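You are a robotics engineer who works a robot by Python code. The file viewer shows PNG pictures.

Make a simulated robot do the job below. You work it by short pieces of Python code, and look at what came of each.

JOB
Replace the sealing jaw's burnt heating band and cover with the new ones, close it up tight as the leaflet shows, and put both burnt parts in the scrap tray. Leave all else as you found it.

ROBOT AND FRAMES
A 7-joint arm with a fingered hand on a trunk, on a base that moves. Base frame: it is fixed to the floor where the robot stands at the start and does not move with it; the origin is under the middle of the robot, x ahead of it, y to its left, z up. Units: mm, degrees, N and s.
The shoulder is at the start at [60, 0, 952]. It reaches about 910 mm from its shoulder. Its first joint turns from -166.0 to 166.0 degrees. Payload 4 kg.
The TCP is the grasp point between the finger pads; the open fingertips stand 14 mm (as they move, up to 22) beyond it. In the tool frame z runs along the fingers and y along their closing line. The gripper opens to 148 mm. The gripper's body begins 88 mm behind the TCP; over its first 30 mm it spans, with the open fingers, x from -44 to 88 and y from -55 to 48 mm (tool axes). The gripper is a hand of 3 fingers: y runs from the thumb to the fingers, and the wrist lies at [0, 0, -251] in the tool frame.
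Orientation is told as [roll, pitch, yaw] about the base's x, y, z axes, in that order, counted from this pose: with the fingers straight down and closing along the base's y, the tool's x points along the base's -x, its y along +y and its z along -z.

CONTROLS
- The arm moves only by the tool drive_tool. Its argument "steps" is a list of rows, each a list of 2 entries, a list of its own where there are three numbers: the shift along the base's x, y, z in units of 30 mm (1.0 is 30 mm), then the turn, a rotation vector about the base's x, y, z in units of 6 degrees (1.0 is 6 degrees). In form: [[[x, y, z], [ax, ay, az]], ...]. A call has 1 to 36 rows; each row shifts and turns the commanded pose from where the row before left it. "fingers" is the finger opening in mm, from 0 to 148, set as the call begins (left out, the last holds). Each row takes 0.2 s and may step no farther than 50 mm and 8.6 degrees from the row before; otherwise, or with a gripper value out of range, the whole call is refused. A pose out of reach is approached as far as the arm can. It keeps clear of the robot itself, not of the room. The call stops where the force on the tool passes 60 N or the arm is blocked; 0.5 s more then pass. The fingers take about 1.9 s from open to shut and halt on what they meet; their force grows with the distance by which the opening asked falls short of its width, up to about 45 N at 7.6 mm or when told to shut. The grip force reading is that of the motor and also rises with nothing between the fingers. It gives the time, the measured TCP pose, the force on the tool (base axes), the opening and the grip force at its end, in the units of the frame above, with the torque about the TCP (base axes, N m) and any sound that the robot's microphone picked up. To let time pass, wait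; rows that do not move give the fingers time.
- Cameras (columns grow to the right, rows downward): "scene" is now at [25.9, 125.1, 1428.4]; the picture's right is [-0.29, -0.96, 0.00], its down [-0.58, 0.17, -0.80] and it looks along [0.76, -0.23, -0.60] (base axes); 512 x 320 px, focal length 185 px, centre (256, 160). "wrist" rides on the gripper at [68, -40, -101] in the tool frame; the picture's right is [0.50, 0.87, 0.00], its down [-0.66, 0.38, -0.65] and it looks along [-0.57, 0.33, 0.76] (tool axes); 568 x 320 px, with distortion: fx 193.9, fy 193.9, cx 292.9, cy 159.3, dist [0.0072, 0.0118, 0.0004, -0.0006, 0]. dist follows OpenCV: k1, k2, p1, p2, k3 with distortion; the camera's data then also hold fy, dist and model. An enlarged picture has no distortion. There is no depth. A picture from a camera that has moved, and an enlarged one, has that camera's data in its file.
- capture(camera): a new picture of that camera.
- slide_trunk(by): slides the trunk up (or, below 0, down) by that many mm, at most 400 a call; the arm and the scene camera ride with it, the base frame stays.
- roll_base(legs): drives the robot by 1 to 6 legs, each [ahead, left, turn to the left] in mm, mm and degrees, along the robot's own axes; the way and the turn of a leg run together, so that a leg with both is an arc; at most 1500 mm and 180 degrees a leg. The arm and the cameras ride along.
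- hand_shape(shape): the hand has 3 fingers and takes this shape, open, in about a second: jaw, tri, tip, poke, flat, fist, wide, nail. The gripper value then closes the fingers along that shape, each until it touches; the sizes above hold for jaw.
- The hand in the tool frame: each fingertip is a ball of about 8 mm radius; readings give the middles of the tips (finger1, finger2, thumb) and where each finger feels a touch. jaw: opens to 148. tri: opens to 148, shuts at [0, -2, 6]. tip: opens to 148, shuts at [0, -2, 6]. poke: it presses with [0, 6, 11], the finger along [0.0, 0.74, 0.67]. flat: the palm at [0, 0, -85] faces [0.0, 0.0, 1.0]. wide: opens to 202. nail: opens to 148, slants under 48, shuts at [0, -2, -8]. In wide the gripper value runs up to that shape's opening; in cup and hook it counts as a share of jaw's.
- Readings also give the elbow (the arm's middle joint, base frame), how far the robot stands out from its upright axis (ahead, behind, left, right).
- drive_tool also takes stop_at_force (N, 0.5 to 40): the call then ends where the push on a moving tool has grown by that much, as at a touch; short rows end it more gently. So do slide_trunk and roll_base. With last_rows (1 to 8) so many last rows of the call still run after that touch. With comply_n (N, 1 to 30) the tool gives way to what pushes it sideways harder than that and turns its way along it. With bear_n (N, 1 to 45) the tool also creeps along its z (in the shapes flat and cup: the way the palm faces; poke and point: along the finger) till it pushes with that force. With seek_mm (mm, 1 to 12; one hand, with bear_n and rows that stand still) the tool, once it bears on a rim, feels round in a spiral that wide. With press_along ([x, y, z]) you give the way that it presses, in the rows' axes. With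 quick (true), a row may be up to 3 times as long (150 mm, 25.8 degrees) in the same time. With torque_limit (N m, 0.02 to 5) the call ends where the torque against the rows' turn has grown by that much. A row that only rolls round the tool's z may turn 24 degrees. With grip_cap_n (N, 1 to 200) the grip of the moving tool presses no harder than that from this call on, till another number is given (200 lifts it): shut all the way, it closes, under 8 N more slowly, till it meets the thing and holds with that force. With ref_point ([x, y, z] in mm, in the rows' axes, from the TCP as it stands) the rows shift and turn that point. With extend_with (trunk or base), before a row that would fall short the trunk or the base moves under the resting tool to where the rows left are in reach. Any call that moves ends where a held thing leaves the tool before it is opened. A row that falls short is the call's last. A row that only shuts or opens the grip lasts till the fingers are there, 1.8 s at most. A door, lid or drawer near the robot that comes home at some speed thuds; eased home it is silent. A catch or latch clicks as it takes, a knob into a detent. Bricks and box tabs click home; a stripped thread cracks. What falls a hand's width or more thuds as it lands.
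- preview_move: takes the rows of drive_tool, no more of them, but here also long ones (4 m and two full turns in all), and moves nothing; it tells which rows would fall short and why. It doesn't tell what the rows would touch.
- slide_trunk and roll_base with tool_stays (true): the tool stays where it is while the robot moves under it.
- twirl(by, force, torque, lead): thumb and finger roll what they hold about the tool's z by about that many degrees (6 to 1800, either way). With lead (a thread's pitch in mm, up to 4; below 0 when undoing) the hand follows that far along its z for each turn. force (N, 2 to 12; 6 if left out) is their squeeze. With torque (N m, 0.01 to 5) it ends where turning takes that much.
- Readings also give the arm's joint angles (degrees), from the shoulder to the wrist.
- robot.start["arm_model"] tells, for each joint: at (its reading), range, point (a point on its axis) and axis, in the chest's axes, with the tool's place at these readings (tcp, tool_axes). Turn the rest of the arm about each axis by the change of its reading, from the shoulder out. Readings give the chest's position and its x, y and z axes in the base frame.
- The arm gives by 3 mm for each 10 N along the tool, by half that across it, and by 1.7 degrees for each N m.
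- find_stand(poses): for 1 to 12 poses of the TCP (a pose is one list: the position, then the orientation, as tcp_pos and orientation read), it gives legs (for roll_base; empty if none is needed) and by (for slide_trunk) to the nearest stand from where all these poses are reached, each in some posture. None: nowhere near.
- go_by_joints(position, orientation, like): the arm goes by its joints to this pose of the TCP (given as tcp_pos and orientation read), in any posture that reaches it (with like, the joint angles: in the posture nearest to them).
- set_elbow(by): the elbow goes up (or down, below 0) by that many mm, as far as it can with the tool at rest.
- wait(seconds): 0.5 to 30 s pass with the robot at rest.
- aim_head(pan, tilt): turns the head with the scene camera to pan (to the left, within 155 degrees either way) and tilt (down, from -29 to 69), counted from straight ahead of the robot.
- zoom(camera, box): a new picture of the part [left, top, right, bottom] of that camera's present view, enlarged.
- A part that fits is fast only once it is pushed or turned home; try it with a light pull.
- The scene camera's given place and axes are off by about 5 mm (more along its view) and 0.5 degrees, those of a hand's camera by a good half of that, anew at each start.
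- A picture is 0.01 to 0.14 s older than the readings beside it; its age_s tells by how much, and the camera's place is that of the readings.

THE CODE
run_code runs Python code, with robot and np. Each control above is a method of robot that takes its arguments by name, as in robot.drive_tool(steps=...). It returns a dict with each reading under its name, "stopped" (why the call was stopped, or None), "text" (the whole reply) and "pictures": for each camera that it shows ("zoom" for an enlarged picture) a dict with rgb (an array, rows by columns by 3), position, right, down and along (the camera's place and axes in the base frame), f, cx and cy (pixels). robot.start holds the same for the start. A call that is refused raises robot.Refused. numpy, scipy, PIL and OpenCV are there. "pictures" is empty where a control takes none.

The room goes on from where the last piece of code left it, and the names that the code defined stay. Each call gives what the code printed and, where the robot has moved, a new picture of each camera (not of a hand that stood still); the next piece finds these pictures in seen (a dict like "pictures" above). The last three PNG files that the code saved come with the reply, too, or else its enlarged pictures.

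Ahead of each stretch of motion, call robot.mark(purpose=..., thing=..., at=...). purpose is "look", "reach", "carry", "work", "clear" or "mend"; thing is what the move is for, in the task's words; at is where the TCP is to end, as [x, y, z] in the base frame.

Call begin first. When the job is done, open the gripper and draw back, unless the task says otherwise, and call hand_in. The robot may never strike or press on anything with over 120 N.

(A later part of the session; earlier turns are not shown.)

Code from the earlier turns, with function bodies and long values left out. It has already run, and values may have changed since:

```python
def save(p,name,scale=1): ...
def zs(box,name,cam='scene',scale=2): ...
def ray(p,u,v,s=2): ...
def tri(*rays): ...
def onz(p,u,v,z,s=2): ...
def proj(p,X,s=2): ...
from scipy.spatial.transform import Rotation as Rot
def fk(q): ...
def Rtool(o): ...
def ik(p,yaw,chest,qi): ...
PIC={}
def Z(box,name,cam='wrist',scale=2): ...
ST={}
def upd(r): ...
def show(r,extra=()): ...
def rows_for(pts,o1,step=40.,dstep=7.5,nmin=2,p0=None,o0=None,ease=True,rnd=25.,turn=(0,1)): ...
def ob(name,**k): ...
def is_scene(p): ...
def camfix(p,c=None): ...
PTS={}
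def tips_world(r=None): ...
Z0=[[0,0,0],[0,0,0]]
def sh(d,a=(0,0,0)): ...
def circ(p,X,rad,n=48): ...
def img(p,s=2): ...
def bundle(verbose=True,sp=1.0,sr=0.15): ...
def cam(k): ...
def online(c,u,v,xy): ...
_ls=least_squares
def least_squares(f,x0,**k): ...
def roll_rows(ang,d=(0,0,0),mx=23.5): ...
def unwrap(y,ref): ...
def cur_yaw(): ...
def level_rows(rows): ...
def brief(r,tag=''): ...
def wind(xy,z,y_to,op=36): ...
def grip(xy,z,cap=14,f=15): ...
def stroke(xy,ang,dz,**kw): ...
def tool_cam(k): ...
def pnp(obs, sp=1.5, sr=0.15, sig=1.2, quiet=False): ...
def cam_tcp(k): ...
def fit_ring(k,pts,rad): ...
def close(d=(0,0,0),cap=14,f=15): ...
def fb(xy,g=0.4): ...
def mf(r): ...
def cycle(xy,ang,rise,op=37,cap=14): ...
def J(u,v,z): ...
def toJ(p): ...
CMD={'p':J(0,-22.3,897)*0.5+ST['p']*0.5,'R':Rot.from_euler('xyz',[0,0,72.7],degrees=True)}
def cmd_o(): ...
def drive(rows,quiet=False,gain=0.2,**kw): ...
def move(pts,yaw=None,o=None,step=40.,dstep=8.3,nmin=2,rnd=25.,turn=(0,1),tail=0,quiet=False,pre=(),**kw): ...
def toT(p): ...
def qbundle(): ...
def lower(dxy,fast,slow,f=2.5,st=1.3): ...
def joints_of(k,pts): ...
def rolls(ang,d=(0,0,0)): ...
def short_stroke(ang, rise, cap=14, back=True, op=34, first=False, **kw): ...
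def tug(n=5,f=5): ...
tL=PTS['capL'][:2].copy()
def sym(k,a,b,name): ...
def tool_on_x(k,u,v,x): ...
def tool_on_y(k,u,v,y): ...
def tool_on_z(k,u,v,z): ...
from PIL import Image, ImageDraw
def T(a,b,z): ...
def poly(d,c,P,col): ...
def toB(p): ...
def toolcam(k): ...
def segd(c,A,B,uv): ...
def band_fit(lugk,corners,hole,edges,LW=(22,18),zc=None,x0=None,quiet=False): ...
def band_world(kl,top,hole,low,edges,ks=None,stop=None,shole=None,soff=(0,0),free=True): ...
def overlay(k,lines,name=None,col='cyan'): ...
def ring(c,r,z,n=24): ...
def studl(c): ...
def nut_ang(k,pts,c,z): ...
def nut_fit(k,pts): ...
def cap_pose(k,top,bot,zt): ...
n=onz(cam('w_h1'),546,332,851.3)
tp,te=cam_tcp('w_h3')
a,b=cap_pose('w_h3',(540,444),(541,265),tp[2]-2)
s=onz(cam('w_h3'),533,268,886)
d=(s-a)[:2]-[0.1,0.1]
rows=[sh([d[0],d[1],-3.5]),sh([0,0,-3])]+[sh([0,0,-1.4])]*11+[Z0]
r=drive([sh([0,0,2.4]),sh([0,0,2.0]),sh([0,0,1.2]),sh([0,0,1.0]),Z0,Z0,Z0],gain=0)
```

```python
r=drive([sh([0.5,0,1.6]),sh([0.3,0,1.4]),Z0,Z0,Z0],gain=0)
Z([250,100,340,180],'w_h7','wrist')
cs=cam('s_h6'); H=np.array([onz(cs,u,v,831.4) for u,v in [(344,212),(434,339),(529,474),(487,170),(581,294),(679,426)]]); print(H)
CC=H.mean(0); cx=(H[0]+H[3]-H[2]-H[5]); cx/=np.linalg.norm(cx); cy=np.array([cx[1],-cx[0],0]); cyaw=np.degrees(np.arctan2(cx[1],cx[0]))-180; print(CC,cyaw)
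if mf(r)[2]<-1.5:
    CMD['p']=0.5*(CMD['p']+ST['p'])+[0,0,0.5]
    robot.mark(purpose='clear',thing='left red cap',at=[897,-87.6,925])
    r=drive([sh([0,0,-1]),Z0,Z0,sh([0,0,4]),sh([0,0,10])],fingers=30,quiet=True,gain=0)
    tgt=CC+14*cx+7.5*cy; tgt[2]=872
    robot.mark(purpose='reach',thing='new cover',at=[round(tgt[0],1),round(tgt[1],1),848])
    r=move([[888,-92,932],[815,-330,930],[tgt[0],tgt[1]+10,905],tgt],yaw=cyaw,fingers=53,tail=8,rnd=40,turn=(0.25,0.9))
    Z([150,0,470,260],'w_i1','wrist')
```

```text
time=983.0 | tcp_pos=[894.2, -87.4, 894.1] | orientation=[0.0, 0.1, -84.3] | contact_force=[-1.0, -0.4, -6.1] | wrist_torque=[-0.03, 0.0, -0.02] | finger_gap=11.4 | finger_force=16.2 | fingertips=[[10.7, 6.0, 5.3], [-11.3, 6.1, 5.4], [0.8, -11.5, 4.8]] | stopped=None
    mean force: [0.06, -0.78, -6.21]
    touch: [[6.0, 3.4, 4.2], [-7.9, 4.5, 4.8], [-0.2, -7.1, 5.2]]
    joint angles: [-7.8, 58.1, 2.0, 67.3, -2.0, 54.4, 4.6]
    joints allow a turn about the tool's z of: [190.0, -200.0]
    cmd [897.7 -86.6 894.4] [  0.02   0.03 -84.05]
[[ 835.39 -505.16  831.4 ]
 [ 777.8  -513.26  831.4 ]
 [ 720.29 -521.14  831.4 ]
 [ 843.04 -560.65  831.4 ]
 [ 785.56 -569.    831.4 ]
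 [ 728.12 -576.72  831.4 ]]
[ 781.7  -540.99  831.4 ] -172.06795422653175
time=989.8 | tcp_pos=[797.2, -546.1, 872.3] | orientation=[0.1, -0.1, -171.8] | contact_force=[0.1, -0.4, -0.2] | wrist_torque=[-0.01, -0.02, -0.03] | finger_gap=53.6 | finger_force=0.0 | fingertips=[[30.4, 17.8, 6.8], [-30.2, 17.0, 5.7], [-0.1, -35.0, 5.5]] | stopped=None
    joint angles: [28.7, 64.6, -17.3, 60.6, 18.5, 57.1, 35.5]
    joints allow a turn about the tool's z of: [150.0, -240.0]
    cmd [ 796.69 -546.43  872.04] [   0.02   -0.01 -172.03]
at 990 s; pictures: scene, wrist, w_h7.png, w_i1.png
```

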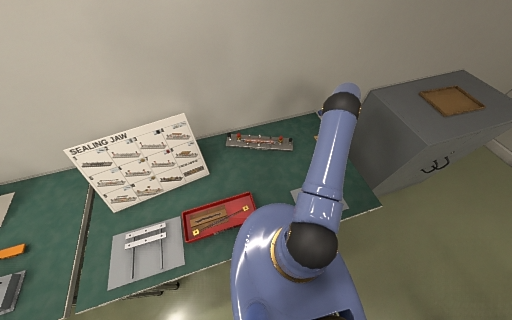

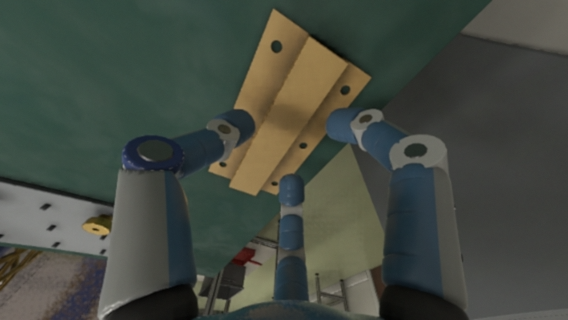

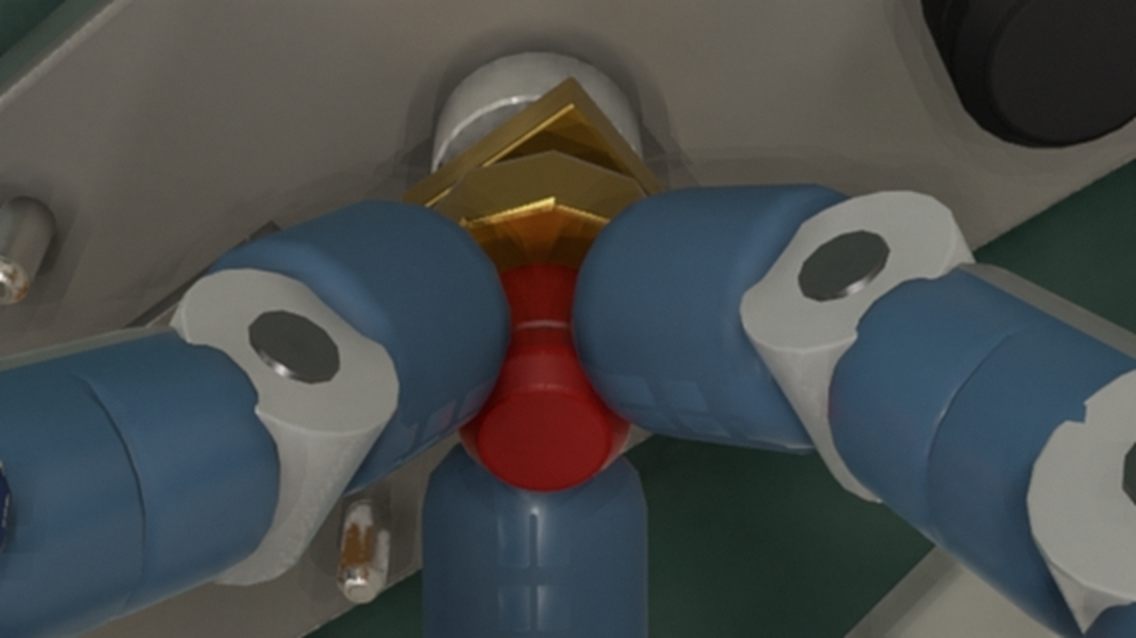

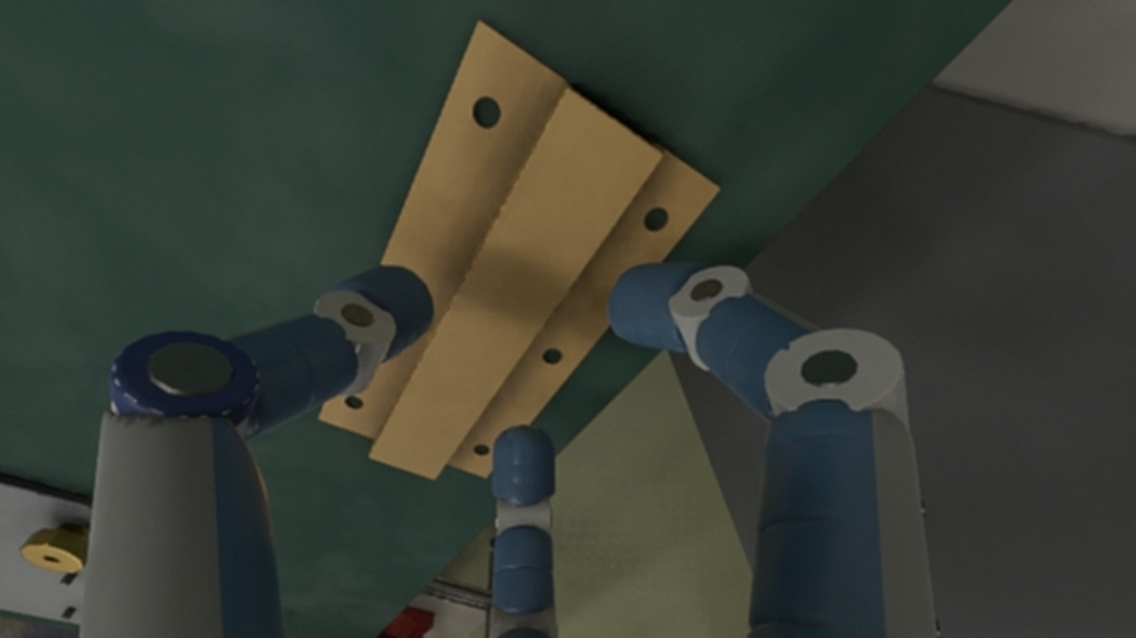

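```python
def plate_fit(obs,x0,quiet=False,sig=1.0):
    # obs: (pic,(u,v),model xyz in tool-like axes); pose in the tool frame
    C={k:toolcam(k) for k,_,_ in obs}
    def f(x):
        R=Rot.from_rotvec(np.radians(x[3:])).as_matrix()
        return np.concatenate([(proj(C[k],x[:3]+R@np.array(P,float))-np.array(uv)-0.5)/sig for k,uv,P in obs])
    s=_ls(f,np.array(x0,float))
    if not quiet: print('pos',s.x[:3],'rot',s.x[3:],'res',s.fun.round(1))
    return s.x
x=plate_fit([('w_i1',(486,111),(58,-28.2,0)),('w_i1',(655,219),(58,28.2,0)),('w_i1',(552,356),(0,28.2,0)),('w_i1',(481,450),(-58,28.2,0)),('w_i1',(353,402),(-58,-28.2,0)),('w_i1',(479,20),(74,-37,0)),('w_i1',(720,188),(74,37,0)),('w_i1',(318,418),(-74,-37,0))],[-14,-7.5,40,0,0,0])
print(cam_tcp('w_i1'))
```

```text
pos [-15.03  -8.06  41.14] rot [-0.03  0.48  0.17] res [-2.1 -0.2  1.8  1.  -0.1  0.8 -0.2 -0.5 -1.1 -0.6  1.7  0.3 -1.2 -1.4  1.1  0.5]
(array([ 797.84, -545.94,  873.19]), array([  -0.01,    0.17, -171.86]))
at 990 s; pictures: none, as the robot has not moved
```

```python
r=lower(-0.5*cx[:2],19.5,5.2,f=2.5)
r=drive([Z0]*5,fingers=30,grip_cap_n=8)
Z([170,0,450,260],'w_i2','wrist')
```

```text
time=991.9 | tcp_pos=[796.9, -546.3, 847.4] | orientation=[0.1, 0.0, -171.8] | contact_force=[-0.3, -0.2, -0.4] | wrist_torque=[0.02, 0.03, 0.02] | finger_gap=53.6 | finger_force=0.1 | fingertips=[[30.4, 17.8, 6.8], [-30.2, 17.0, 5.7], [-0.1, -35.0, 5.5]] | stopped=None
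    joint angles: [29.1, 67.2, -16.8, 59.9, 18.9, 55.2, 35.3]
    joints allow a turn about the tool's z of: [150.0, -240.0]
    cmd [ 796.34 -546.46  847.36] [   0.03   -0.01 -171.98]
time=993.5 | tcp_pos=[796.8, -545.4, 850.3] | orientation=[0.2, 0.0, -171.8] | contact_force=[0.0, 1.2, 4.1] | wrist_torque=[0.01, 0.03, -0.01] | finger_gap=37.8 | finger_force=8.0 | fingertips=[[16.1, 11.8, 3.0], [-14.8, 12.0, 2.8], [-0.7, -26.8, 6.2]] | stopped=None
    mean force: [-0.15, 0.49, 1.73]
    touch: [[16.0, 6.8, 9.7], [-15.4, 8.1, 8.4], [0.4, -21.2, 7.3]]
    joint angles: [29.0, 67.0, -16.8, 59.9, 18.9, 55.3, 35.3]
    joints allow a turn about the tool's z of: [150.0, -240.0]
    cmd [ 796.43 -546.25  847.94] [   0.07   -0.01 -171.95]
at 994 s; pictures: scene, wrist, w_i2.png
```

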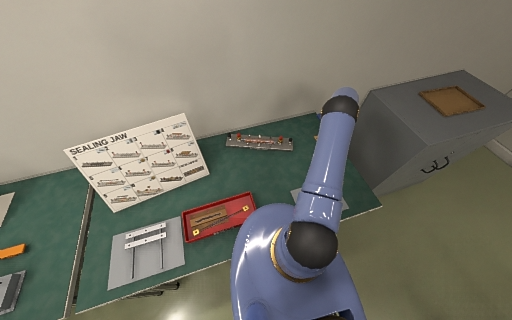

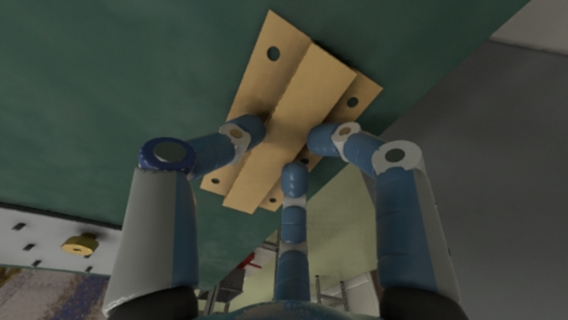

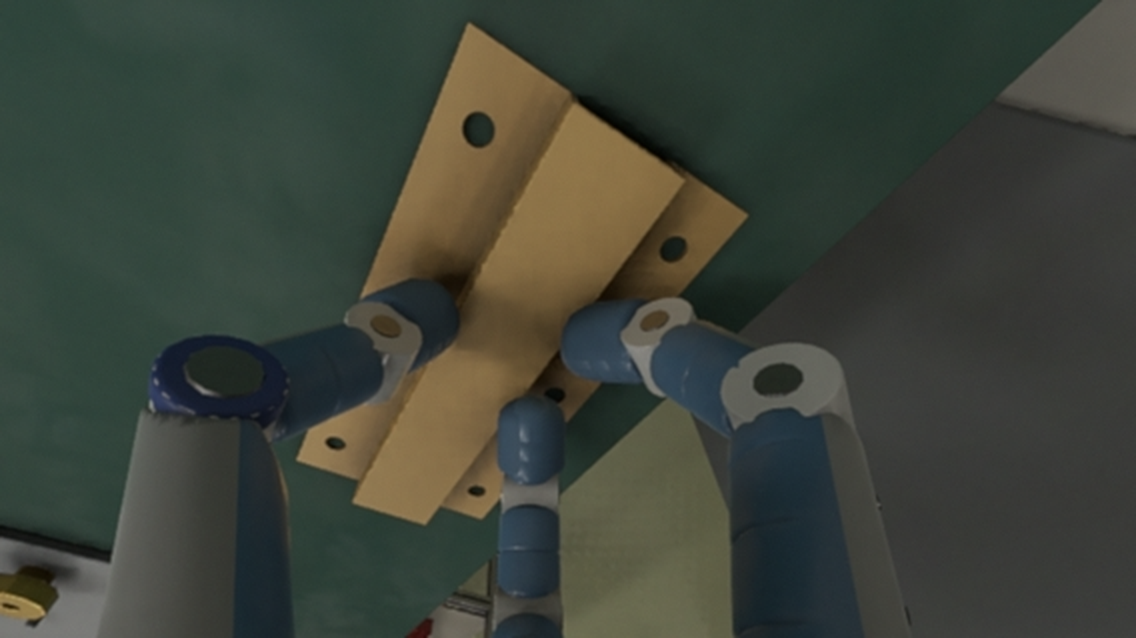

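```python
x=plate_fit([('w_i2',(478,129),(58,-28.2,0)),('w_i2',(673,249),(58,28.2,0)),('w_i2',(555,395),(0,28.2,0)),('w_i2',(477,491),(-58,28.2,0)),('w_i2',(335,443),(-58,-28.2,0)),('w_i2',(469,23),(74,-37,0)),('w_i2',(748,215),(74,37,0)),('w_i2',(297,460),(-74,-37,0))],[-14,-7.5,20,0,0,0])
for uv,xx in [((576,101),x[0]+74),((684,180),x[0]+74),((352,502),x[0]-74),((426,524),x[0]-74)]: print(tool_on_x('w_i2',*uv,xx))
print(tool_on_y('w_i2',684,180,x[1]+14.25),tool_on_y('w_i2',426,524,x[1]+14.25),tool_on_y('w_i2',352,502,x[1]-14.25))
W=Image.new('RGB',(3*512,2*320))
for i,k in enumerate(['w36_a','w37_a','w38_a','w39_a','w40_a','w41_a']):
    im=Image.fromarray(PIC[k]['rgb']).resize((512,320)); ImageDraw.Draw(im).text((5,5),k,fill='yellow'); W.paste(im,((i%3)*512,(i//3)*320))
W.save('tile.png')
```

```text
pos [-14.27  -8.41  18.68] rot [0.31 0.48 0.05] res [-2.2 -0.1  1.8  1.2 -0.5  1.  -0.4 -0.5 -1.3 -0.3  1.8  0.3 -0.9 -1.8  1.4  0.2]
[ 59.73 -21.96  10.59]
[59.73  3.45  3.21]
[-88.27 -22.76   8.91]
[-88.27   6.34   9.06]
[59.09  5.84  8.79] [-86.54   5.84   7.9 ] [-89.22 -22.66   9.54]
at 994 s; pictures: tile.png
```

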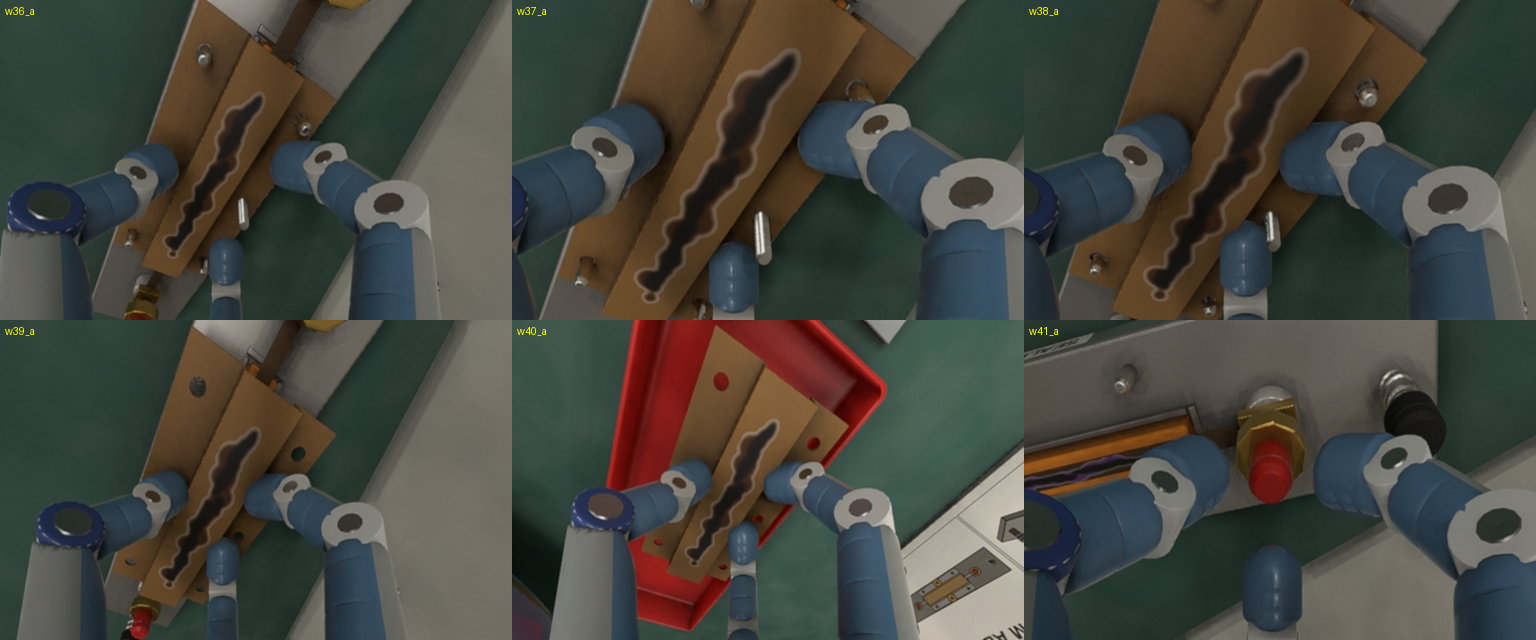

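```python
robot.mark(purpose='mend',thing='new cover',at=[796.4,-546.4,845.5])
r=drive([Z0,Z0,Z0],fingers=50,gain=0.1)
r=drive([sh([0,0,-0.7])]*7+[Z0],stop_at_force=2.5)
Z([170,0,450,260],'w_i3','wrist')
```

```text
time=995.1 | tcp_pos=[796.3, -546.0, 848.3] | orientation=[0.1, 0.0, -171.8] | contact_force=[0.0, -0.5, -0.4] | wrist_torque=[-0.02, 0.0, -0.01] | finger_gap=50.9 | finger_force=0.1 | fingertips=[[28.6, 16.6, 6.1], [-27.7, 15.1, 5.8], [-0.4, -33.0, 5.9]] | stopped=None
    mean force: [0.05, 0.38, 1.21]
    joint angles: [29.1, 67.2, -16.8, 59.9, 18.9, 55.2, 35.3]
    joints allow a turn about the tool's z of: [150.0, -240.0]
    cmd [ 796.42 -546.22  847.98] [   0.07   -0.01 -171.93]
time=996.5 | tcp_pos=[794.9, -546.0, 847.9] | orientation=[0.1, 0.0, -171.8] | contact_force=[-0.3, -0.2, -0.7] | wrist_torque=[0.01, -0.06, -0.01] | finger_gap=51.6 | finger_force=0.1 | fingertips=[[28.6, 16.6, 6.1], [-28.9, 16.4, 5.7], [-0.4, -33.0, 5.9]] | stopped=stopped in row 4: the force on the tool changed by as much as was asked; the commanded pose now lies on the row's line, as far along as the tool got
    joint angles: [29.1, 67.2, -16.8, 60.1, 18.9, 55.0, 35.3]
    joints allow a turn about the tool's z of: [150.0, -240.0]
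    stopped in row 4: the force on the tool changed by as much as was asked; the commanded pose now lies on the row's line, as far along as the tool got
    cmd [ 794.9 -546.   847.9] [   0.07   -0.01 -171.93]
at 996 s; pictures: scene, wrist, w_i3.png
```

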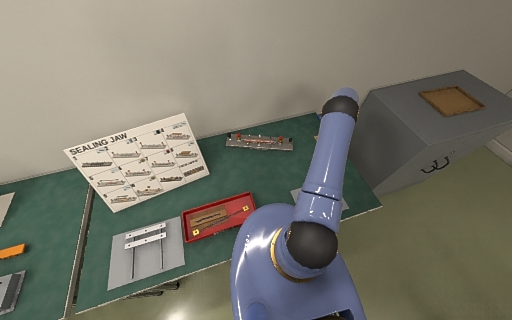

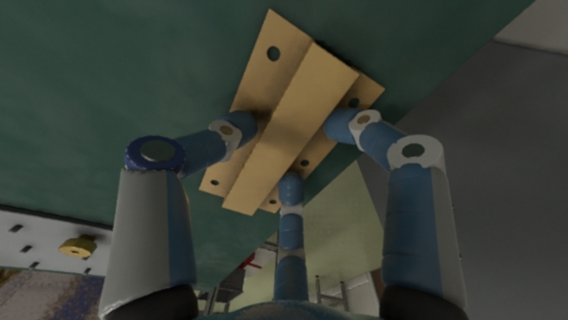

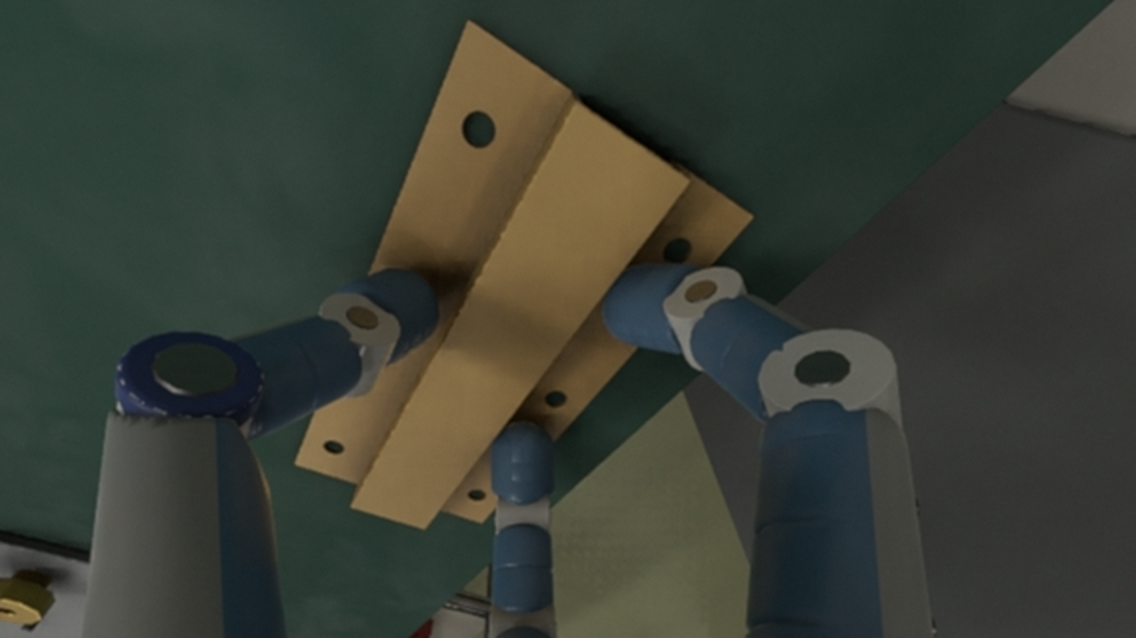

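```python
x=plate_fit([('w_i3',(478,129),(58,-28.2,0)),('w_i3',(677,250),(58,28.2,0)),('w_i3',(555,399),(0,28.2,0)),('w_i3',(476,495),(-58,28.2,0)),('w_i3',(333,447),(-58,-28.2,0)),('w_i3',(468,20),(74,-37,0)),('w_i3',(753,216),(74,37,0)),('w_i3',(295,464),(-74,-37,0))],[-14,-7.5,20,0,0,0])
print(cam_tcp('w_i3'))
Image.fromarray(PIC['w38_a']['rgb']).resize((1136,638)).save('old38.png');Image.fromarray(PIC['w39_a']['rgb']).resize((1136,638)).save('old39.png')
Z([220,80,380,210],'w_i3b','wrist')
```

```text
pos [-13.67  -8.59  16.25] rot [0.36 0.49 0.03] res [-2.7 -0.5  1.1  2.   0.4  0.5  0.4 -0.5 -1.3 -0.3  2.1  0.2 -1.  -1.7  0.9  0.2]
(array([ 796.38, -546.57,  847.15]), array([   0.08,    0.08, -171.9 ]))
at 996 s; pictures: old38.png, old39.png, w_i3b.png
```

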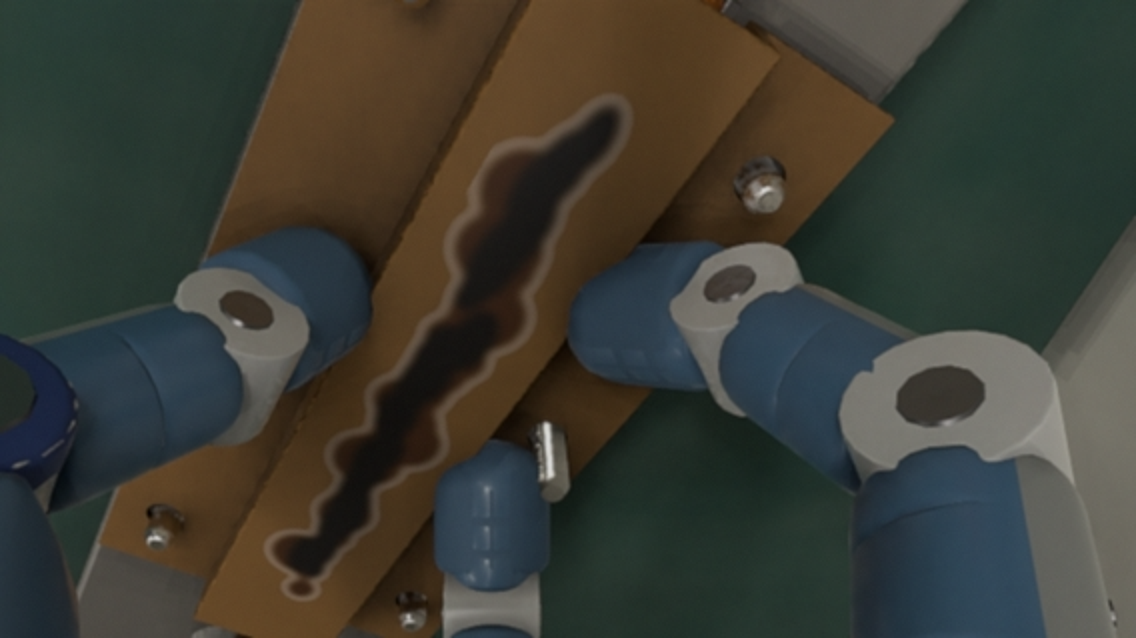

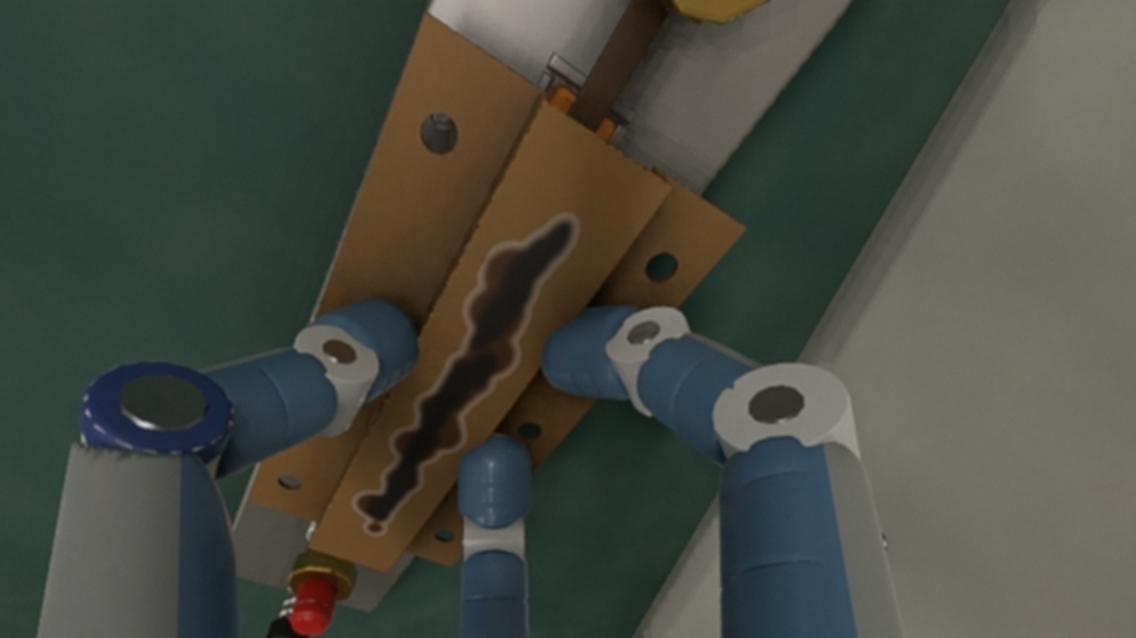

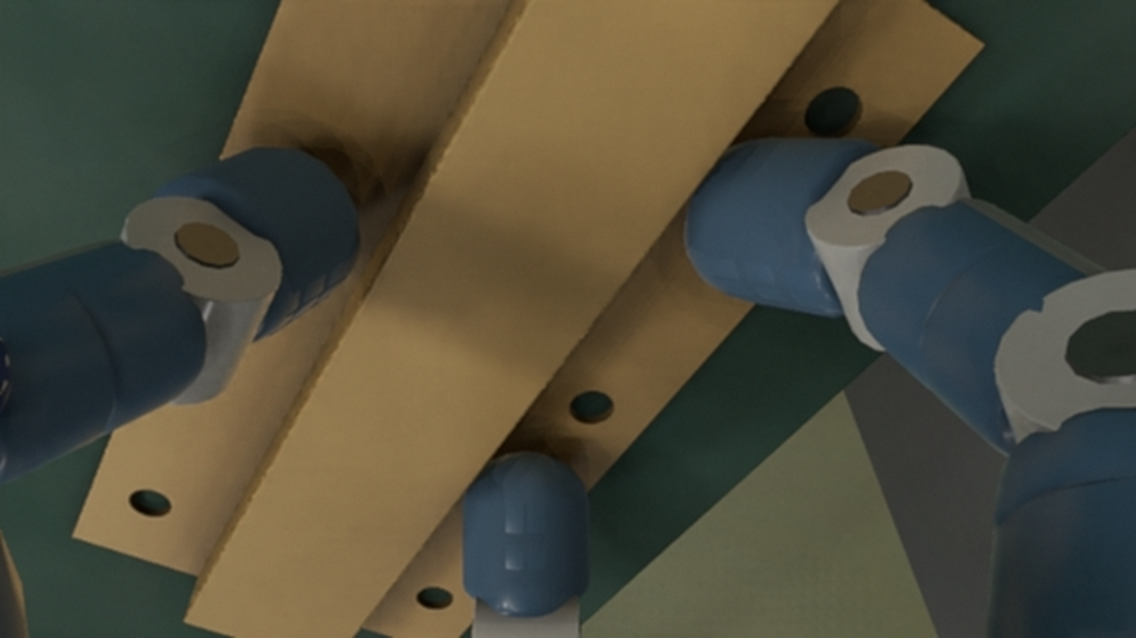

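```python
CMD['p']=np.array([796.2,-546.3,847.2])
r=drive([sh([0,0,-0.6])]+[Z0]*4,fingers=37,grip_cap_n=8,gain=0.1)
Z([220,80,380,210],'w_i4b','wrist')
```

```text
time=998.6 | tcp_pos=[796.0, -546.9, 848.7] | orientation=[0.2, 0.0, -171.8] | contact_force=[-0.2, 0.3, 1.8] | wrist_torque=[0.02, 0.03, 0.02] | finger_gap=38.0 | finger_force=6.2 | fingertips=[[17.1, 12.3, 4.2], [-17.1, 10.9, 4.1], [0.3, -27.6, 5.8]] | stopped=None
    mean force: [-0.32, 0.45, 3.4]
    touch: [[17.5, 6.7, 6.6], [-17.8, 7.1, 6.3], [0.0, -22.5, 7.5]]
    joint angles: [29.0, 67.0, -16.8, 60.1, 18.9, 55.1, 35.3]
    joints allow a turn about the tool's z of: [150.0, -240.0]
    cmd [ 796.2 -546.3  846.6] [   0.07   -0.01 -171.93]
at 999 s; pictures: scene, wrist, w_i4b.png
```

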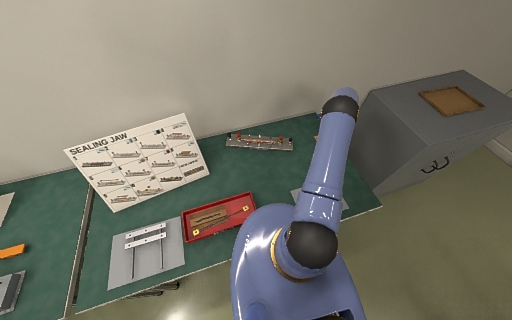

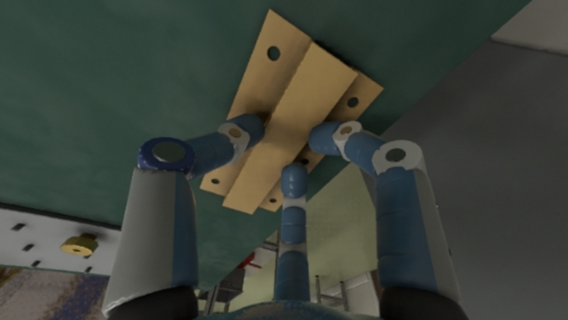

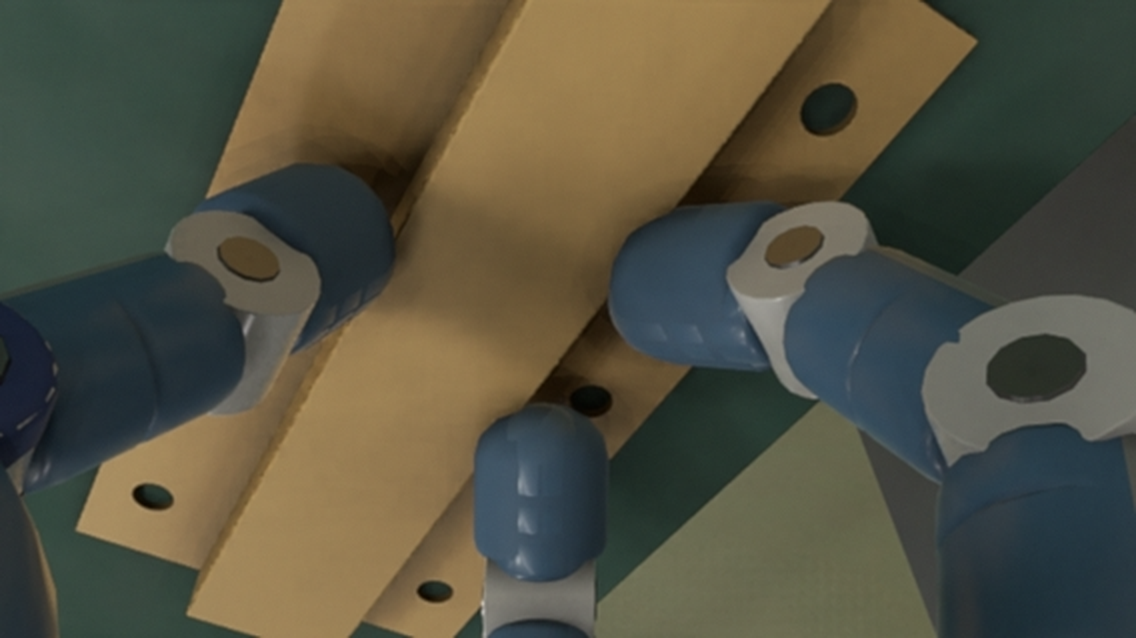

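```python
robot.mark(purpose='carry',thing='new cover',at=J(14,8,864).round(1).tolist())
r=drive([sh([0,0,d]) for d in (2,3,4,5,4,2)],gain=0.1)
Z([170,0,450,260],'w_i5','wrist')
```

```text
time=1000.0 | tcp_pos=[796.2, -546.9, 860.1] | orientation=[0.1, -0.1, -171.8] | contact_force=[0.1, -1.0, 0.2] | wrist_torque=[0.05, 0.01, -0.01] | finger_gap=37.7 | finger_force=0.0 | fingertips=[[23.7, 12.6, 5.1], [-22.7, 13.9, 7.2], [-0.4, -26.1, 6.1]] | stopped=stopped in row 5: the held thing left the tool; the commanded pose is now the measured one
    joint angles: [28.9, 65.8, -17.0, 60.4, 18.6, 56.0, 35.4]
    joints allow a turn about the tool's z of: [150.0, -240.0]
    stopped in row 5: the held thing left the tool; the commanded pose is now the measured one
    cmd [ 796.2 -546.9  860.1] [   0.07   -0.01 -171.93]
at 1000 s; pictures: scene, wrist, w_i5.png
```

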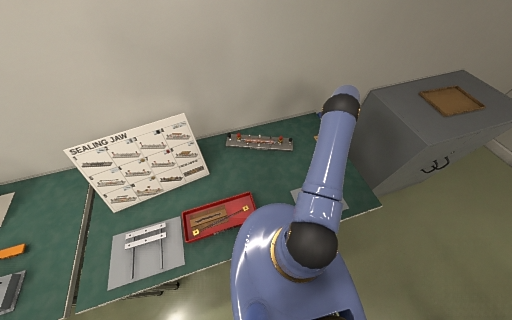

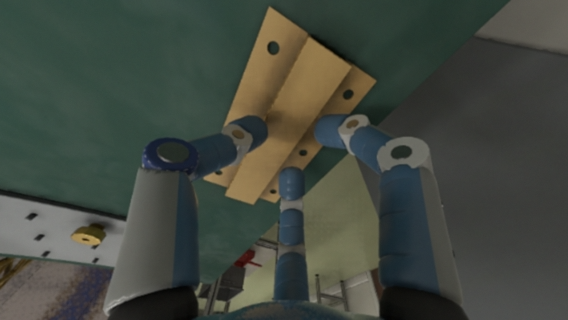

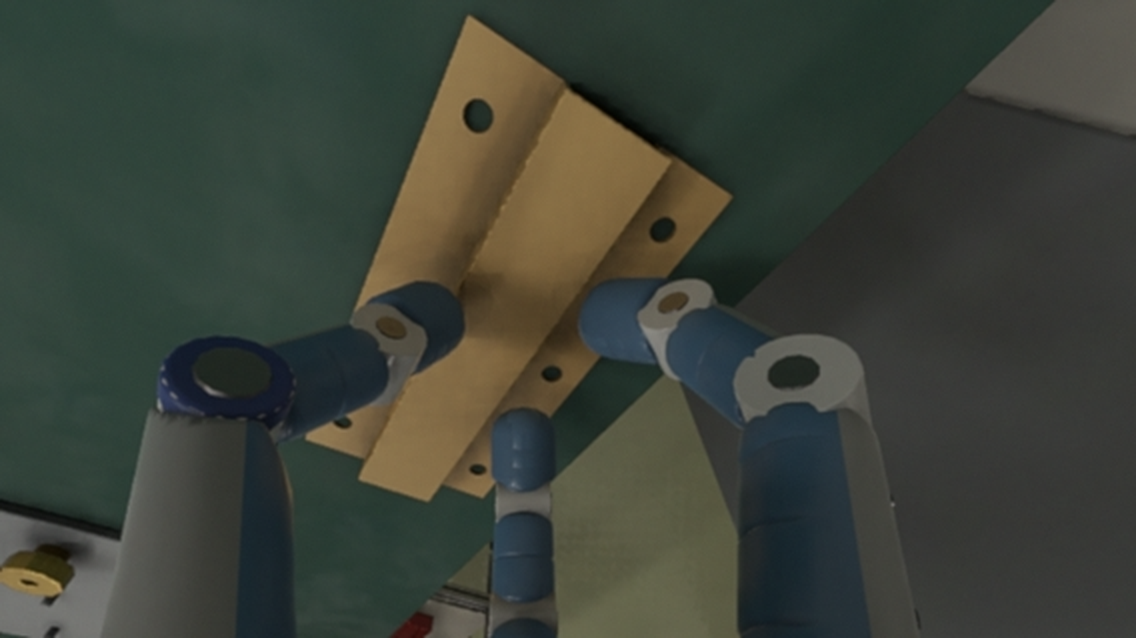

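```python
x=plate_fit([('w_i5',(478,115),(58,-28.2,0)),('w_i5',(662,229),(58,28.2,0)),('w_i5',(551,373),(0,28.2,0)),('w_i5',(477,469),(-58,28.2,0)),('w_i5',(343,423),(-58,-28.2,0)),('w_i5',(469,15),(74,-37,0)),('w_i5',(732,196),(74,37,0)),('w_i5',(305,438),(-74,-37,0))],[-14,-7.5,20,0,0,0])
robot.mark(purpose='mend',thing='new cover',at=[796.3,-546.4,846])
dxy=(x[0]+13.5)*cx+(x[1]+8.3)*cy; print(dxy)
dz=x[2]-16.0
rows=[sh(np.r_[dxy[:2]/2,-1],cx*1.25)]*2+[sh([0,0,-(dz-4)/3])]*3+[sh([0,0,-0.7])]*6+[Z0]
r=drive(rows,fingers=49,stop_at_force=2.5)
Z([220,80,380,210],'w_i6b','wrist')
```

```text
pos [-14.    -9.25  29.12] rot [ 0.52  0.46 -0.13] res [-2.3 -0.1  1.6  1.4  0.6  0.8  0.5 -0.4 -2.5 -1.7  1.7  0.5 -1.1 -1.7  1.4  1. ]
[-0.63  0.87  0.  ]
time=1002.6 | tcp_pos=[796.0, -545.4, 848.4] | orientation=[-2.3, 0.0, -171.8] | contact_force=[-0.8, -0.4, 0.3] | wrist_torque=[0.0, 0.05, -0.03] | finger_gap=49.4 | finger_force=0.1 | fingertips=[[27.9, 15.6, 5.4], [-27.9, 15.5, 6.4], [0.2, -32.7, 5.2]] | stopped=None
    touch: [-, [-25.5, 20.4, 14.6], -]
    joint angles: [30.6, 68.5, -15.9, 56.8, 19.3, 58.5, 34.8]
    joints allow a turn about the tool's z of: [150.0, -230.0]
    cmd [ 795.66 -545.91  845.5 ] [  -2.4   -0.  -171.9]
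at 1003 s; pictures: scene, wrist, w_i6b.png
```

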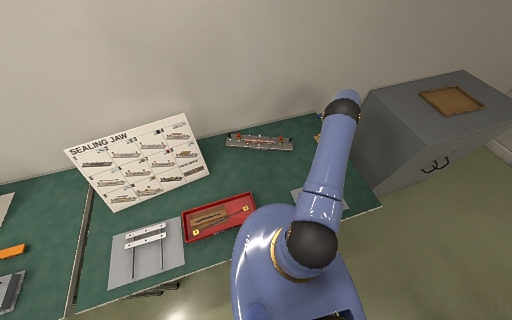

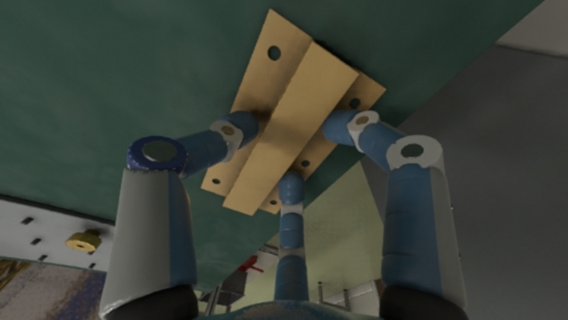

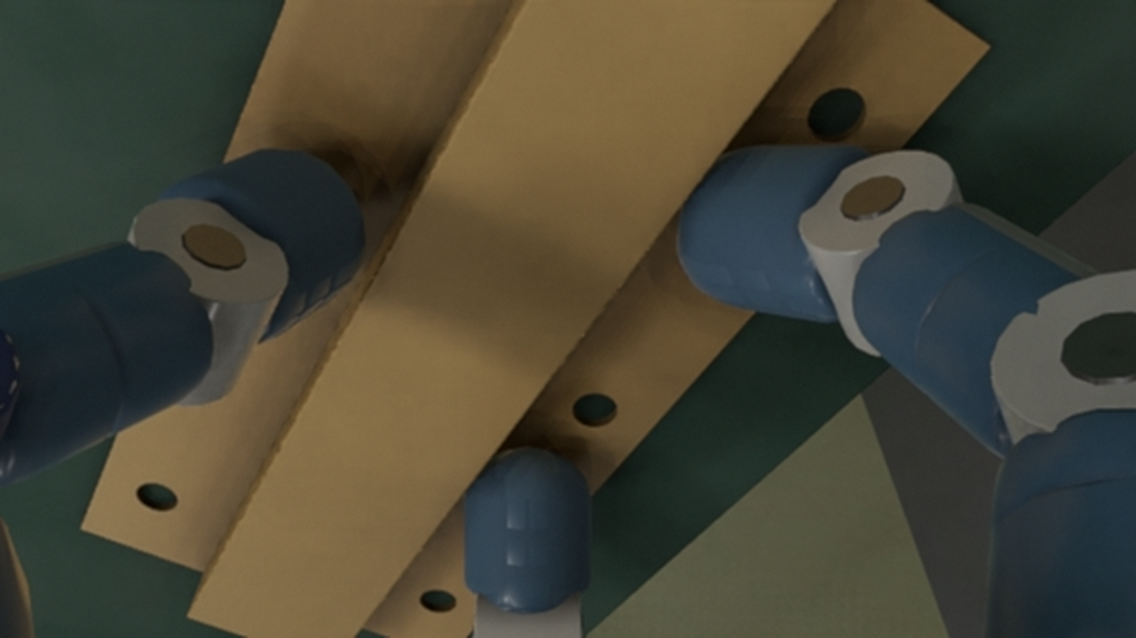

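```python
CMD['p']=np.array([795.8,-545.7,847.6])
r=drive([Z0]*5,fingers=35,grip_cap_n=4.5,gain=0.1)
r=drive([sh([0,0,-0.8])]*5+[Z0,Z0],stop_at_force=8,gain=0)
Z([220,80,380,210],'w_i7b','wrist')
```

```text
time=1004.0 | tcp_pos=[796.1, -545.4, 847.9] | orientation=[-2.3, 0.1, -171.8] | contact_force=[-0.1, 0.5, 0.5] | wrist_torque=[0.01, -0.03, -0.02] | finger_gap=38.4 | finger_force=5.1 | fingertips=[[20.5, 12.6, 4.7], [-18.8, 12.5, 5.3], [0.3, -27.7, 5.6]] | stopped=None
    mean force: [-0.43, 0.1, 0.73]
    touch: [[21.3, 6.5, 4.3], [-19.5, 6.8, 4.6], [-0.2, -22.0, 6.4]]
    joint angles: [30.6, 68.6, -15.8, 56.8, 19.4, 58.5, 34.7]
    joints allow a turn about the tool's z of: [150.0, -230.0]
    cmd [ 795.83 -545.67  847.63] [  -2.39    0.01 -171.89]
time=1005.9 | tcp_pos=[796.7, -545.8, 846.8] | orientation=[-2.2, 0.1, -171.8] | contact_force=[-0.4, 0.2, 5.6] | wrist_torque=[0.01, 0.02, -0.01] | finger_gap=40.8 | finger_force=4.6 | fingertips=[[20.5, 12.6, 4.2], [-18.7, 11.9, 3.7], [0.6, -28.8, 5.4]] | stopped=None
    mean force: [-0.42, -0.43, 5.63]
    touch: [[20.1, 7.4, 6.1], [-18.0, 10.5, 8.4], [-0.6, -23.0, 4.9]]
    joint angles: [30.6, 68.9, -15.8, 56.5, 19.4, 58.4, 34.7]
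    joints allow a turn about the tool's z of: [150.0, -230.0]
    cmd [ 795.83 -545.67  843.63] [  -2.39    0.01 -171.89]
at 1006 s; pictures: scene, wrist, w_i7b.png
```

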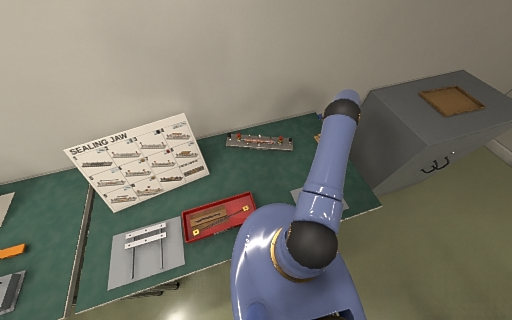

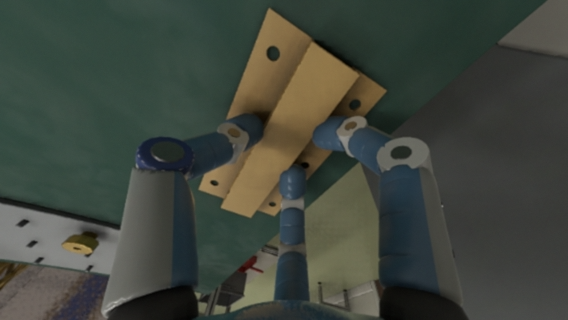

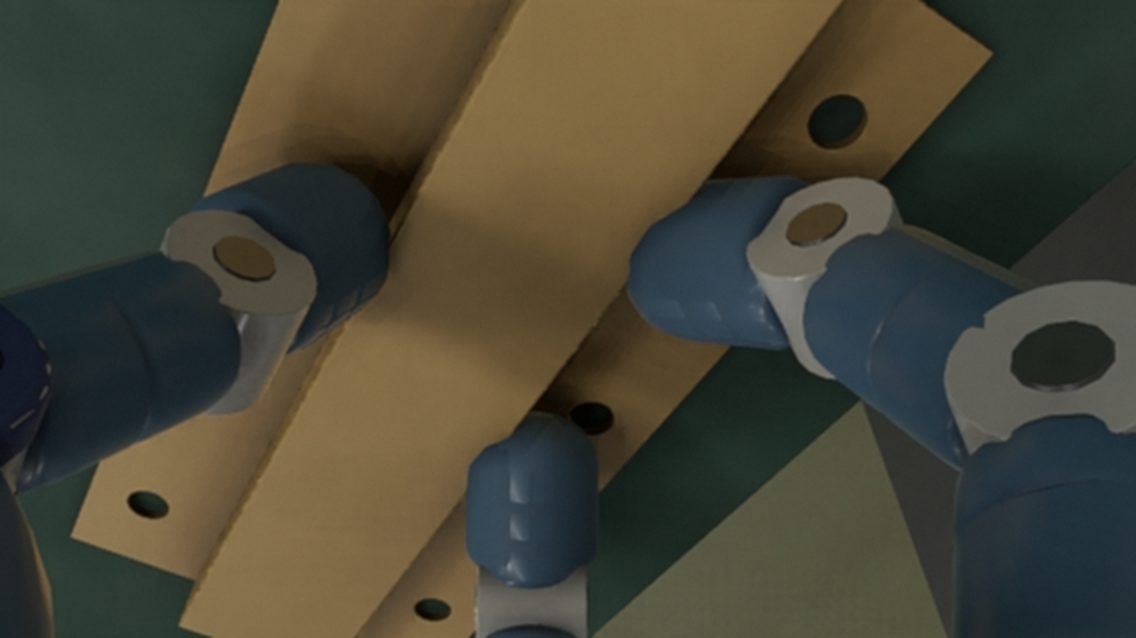

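```python
robot.mark(purpose='carry',thing='new cover',at=J(14,8,864).round(1).tolist())
r=drive([sh([0,0,d]) for d in (1.5,2,2,2.5,3,4,4,2)]+[Z0,Z0],gain=0.3)
Z([170,0,450,260],'w_i8','wrist')
```

```text
time=1007.8 | tcp_pos=[796.7, -546.2, 859.6] | orientation=[-2.3, 0.1, -171.8] | contact_force=[0.1, 0.7, -0.4] | wrist_torque=[-0.02, 0.01, 0.03] | finger_gap=33.3 | finger_force=0.0 | fingertips=[[22.4, 12.5, 5.8], [-20.8, 11.9, 6.4], [-0.3, -24.6, 6.3]] | stopped=stopped in row 8: the held thing left the tool; the commanded pose is now the measured one
    joint angles: [30.4, 67.2, -16.0, 57.4, 19.2, 59.3, 34.8]
    joints allow a turn about the tool's z of: [150.0, -230.0]
    stopped in row 8: the held thing left the tool; the commanded pose is now the measured one
    cmd [ 796.7 -546.2  859.6] [  -2.39    0.01 -171.89]
at 1008 s; pictures: scene, wrist, w_i8.png
```

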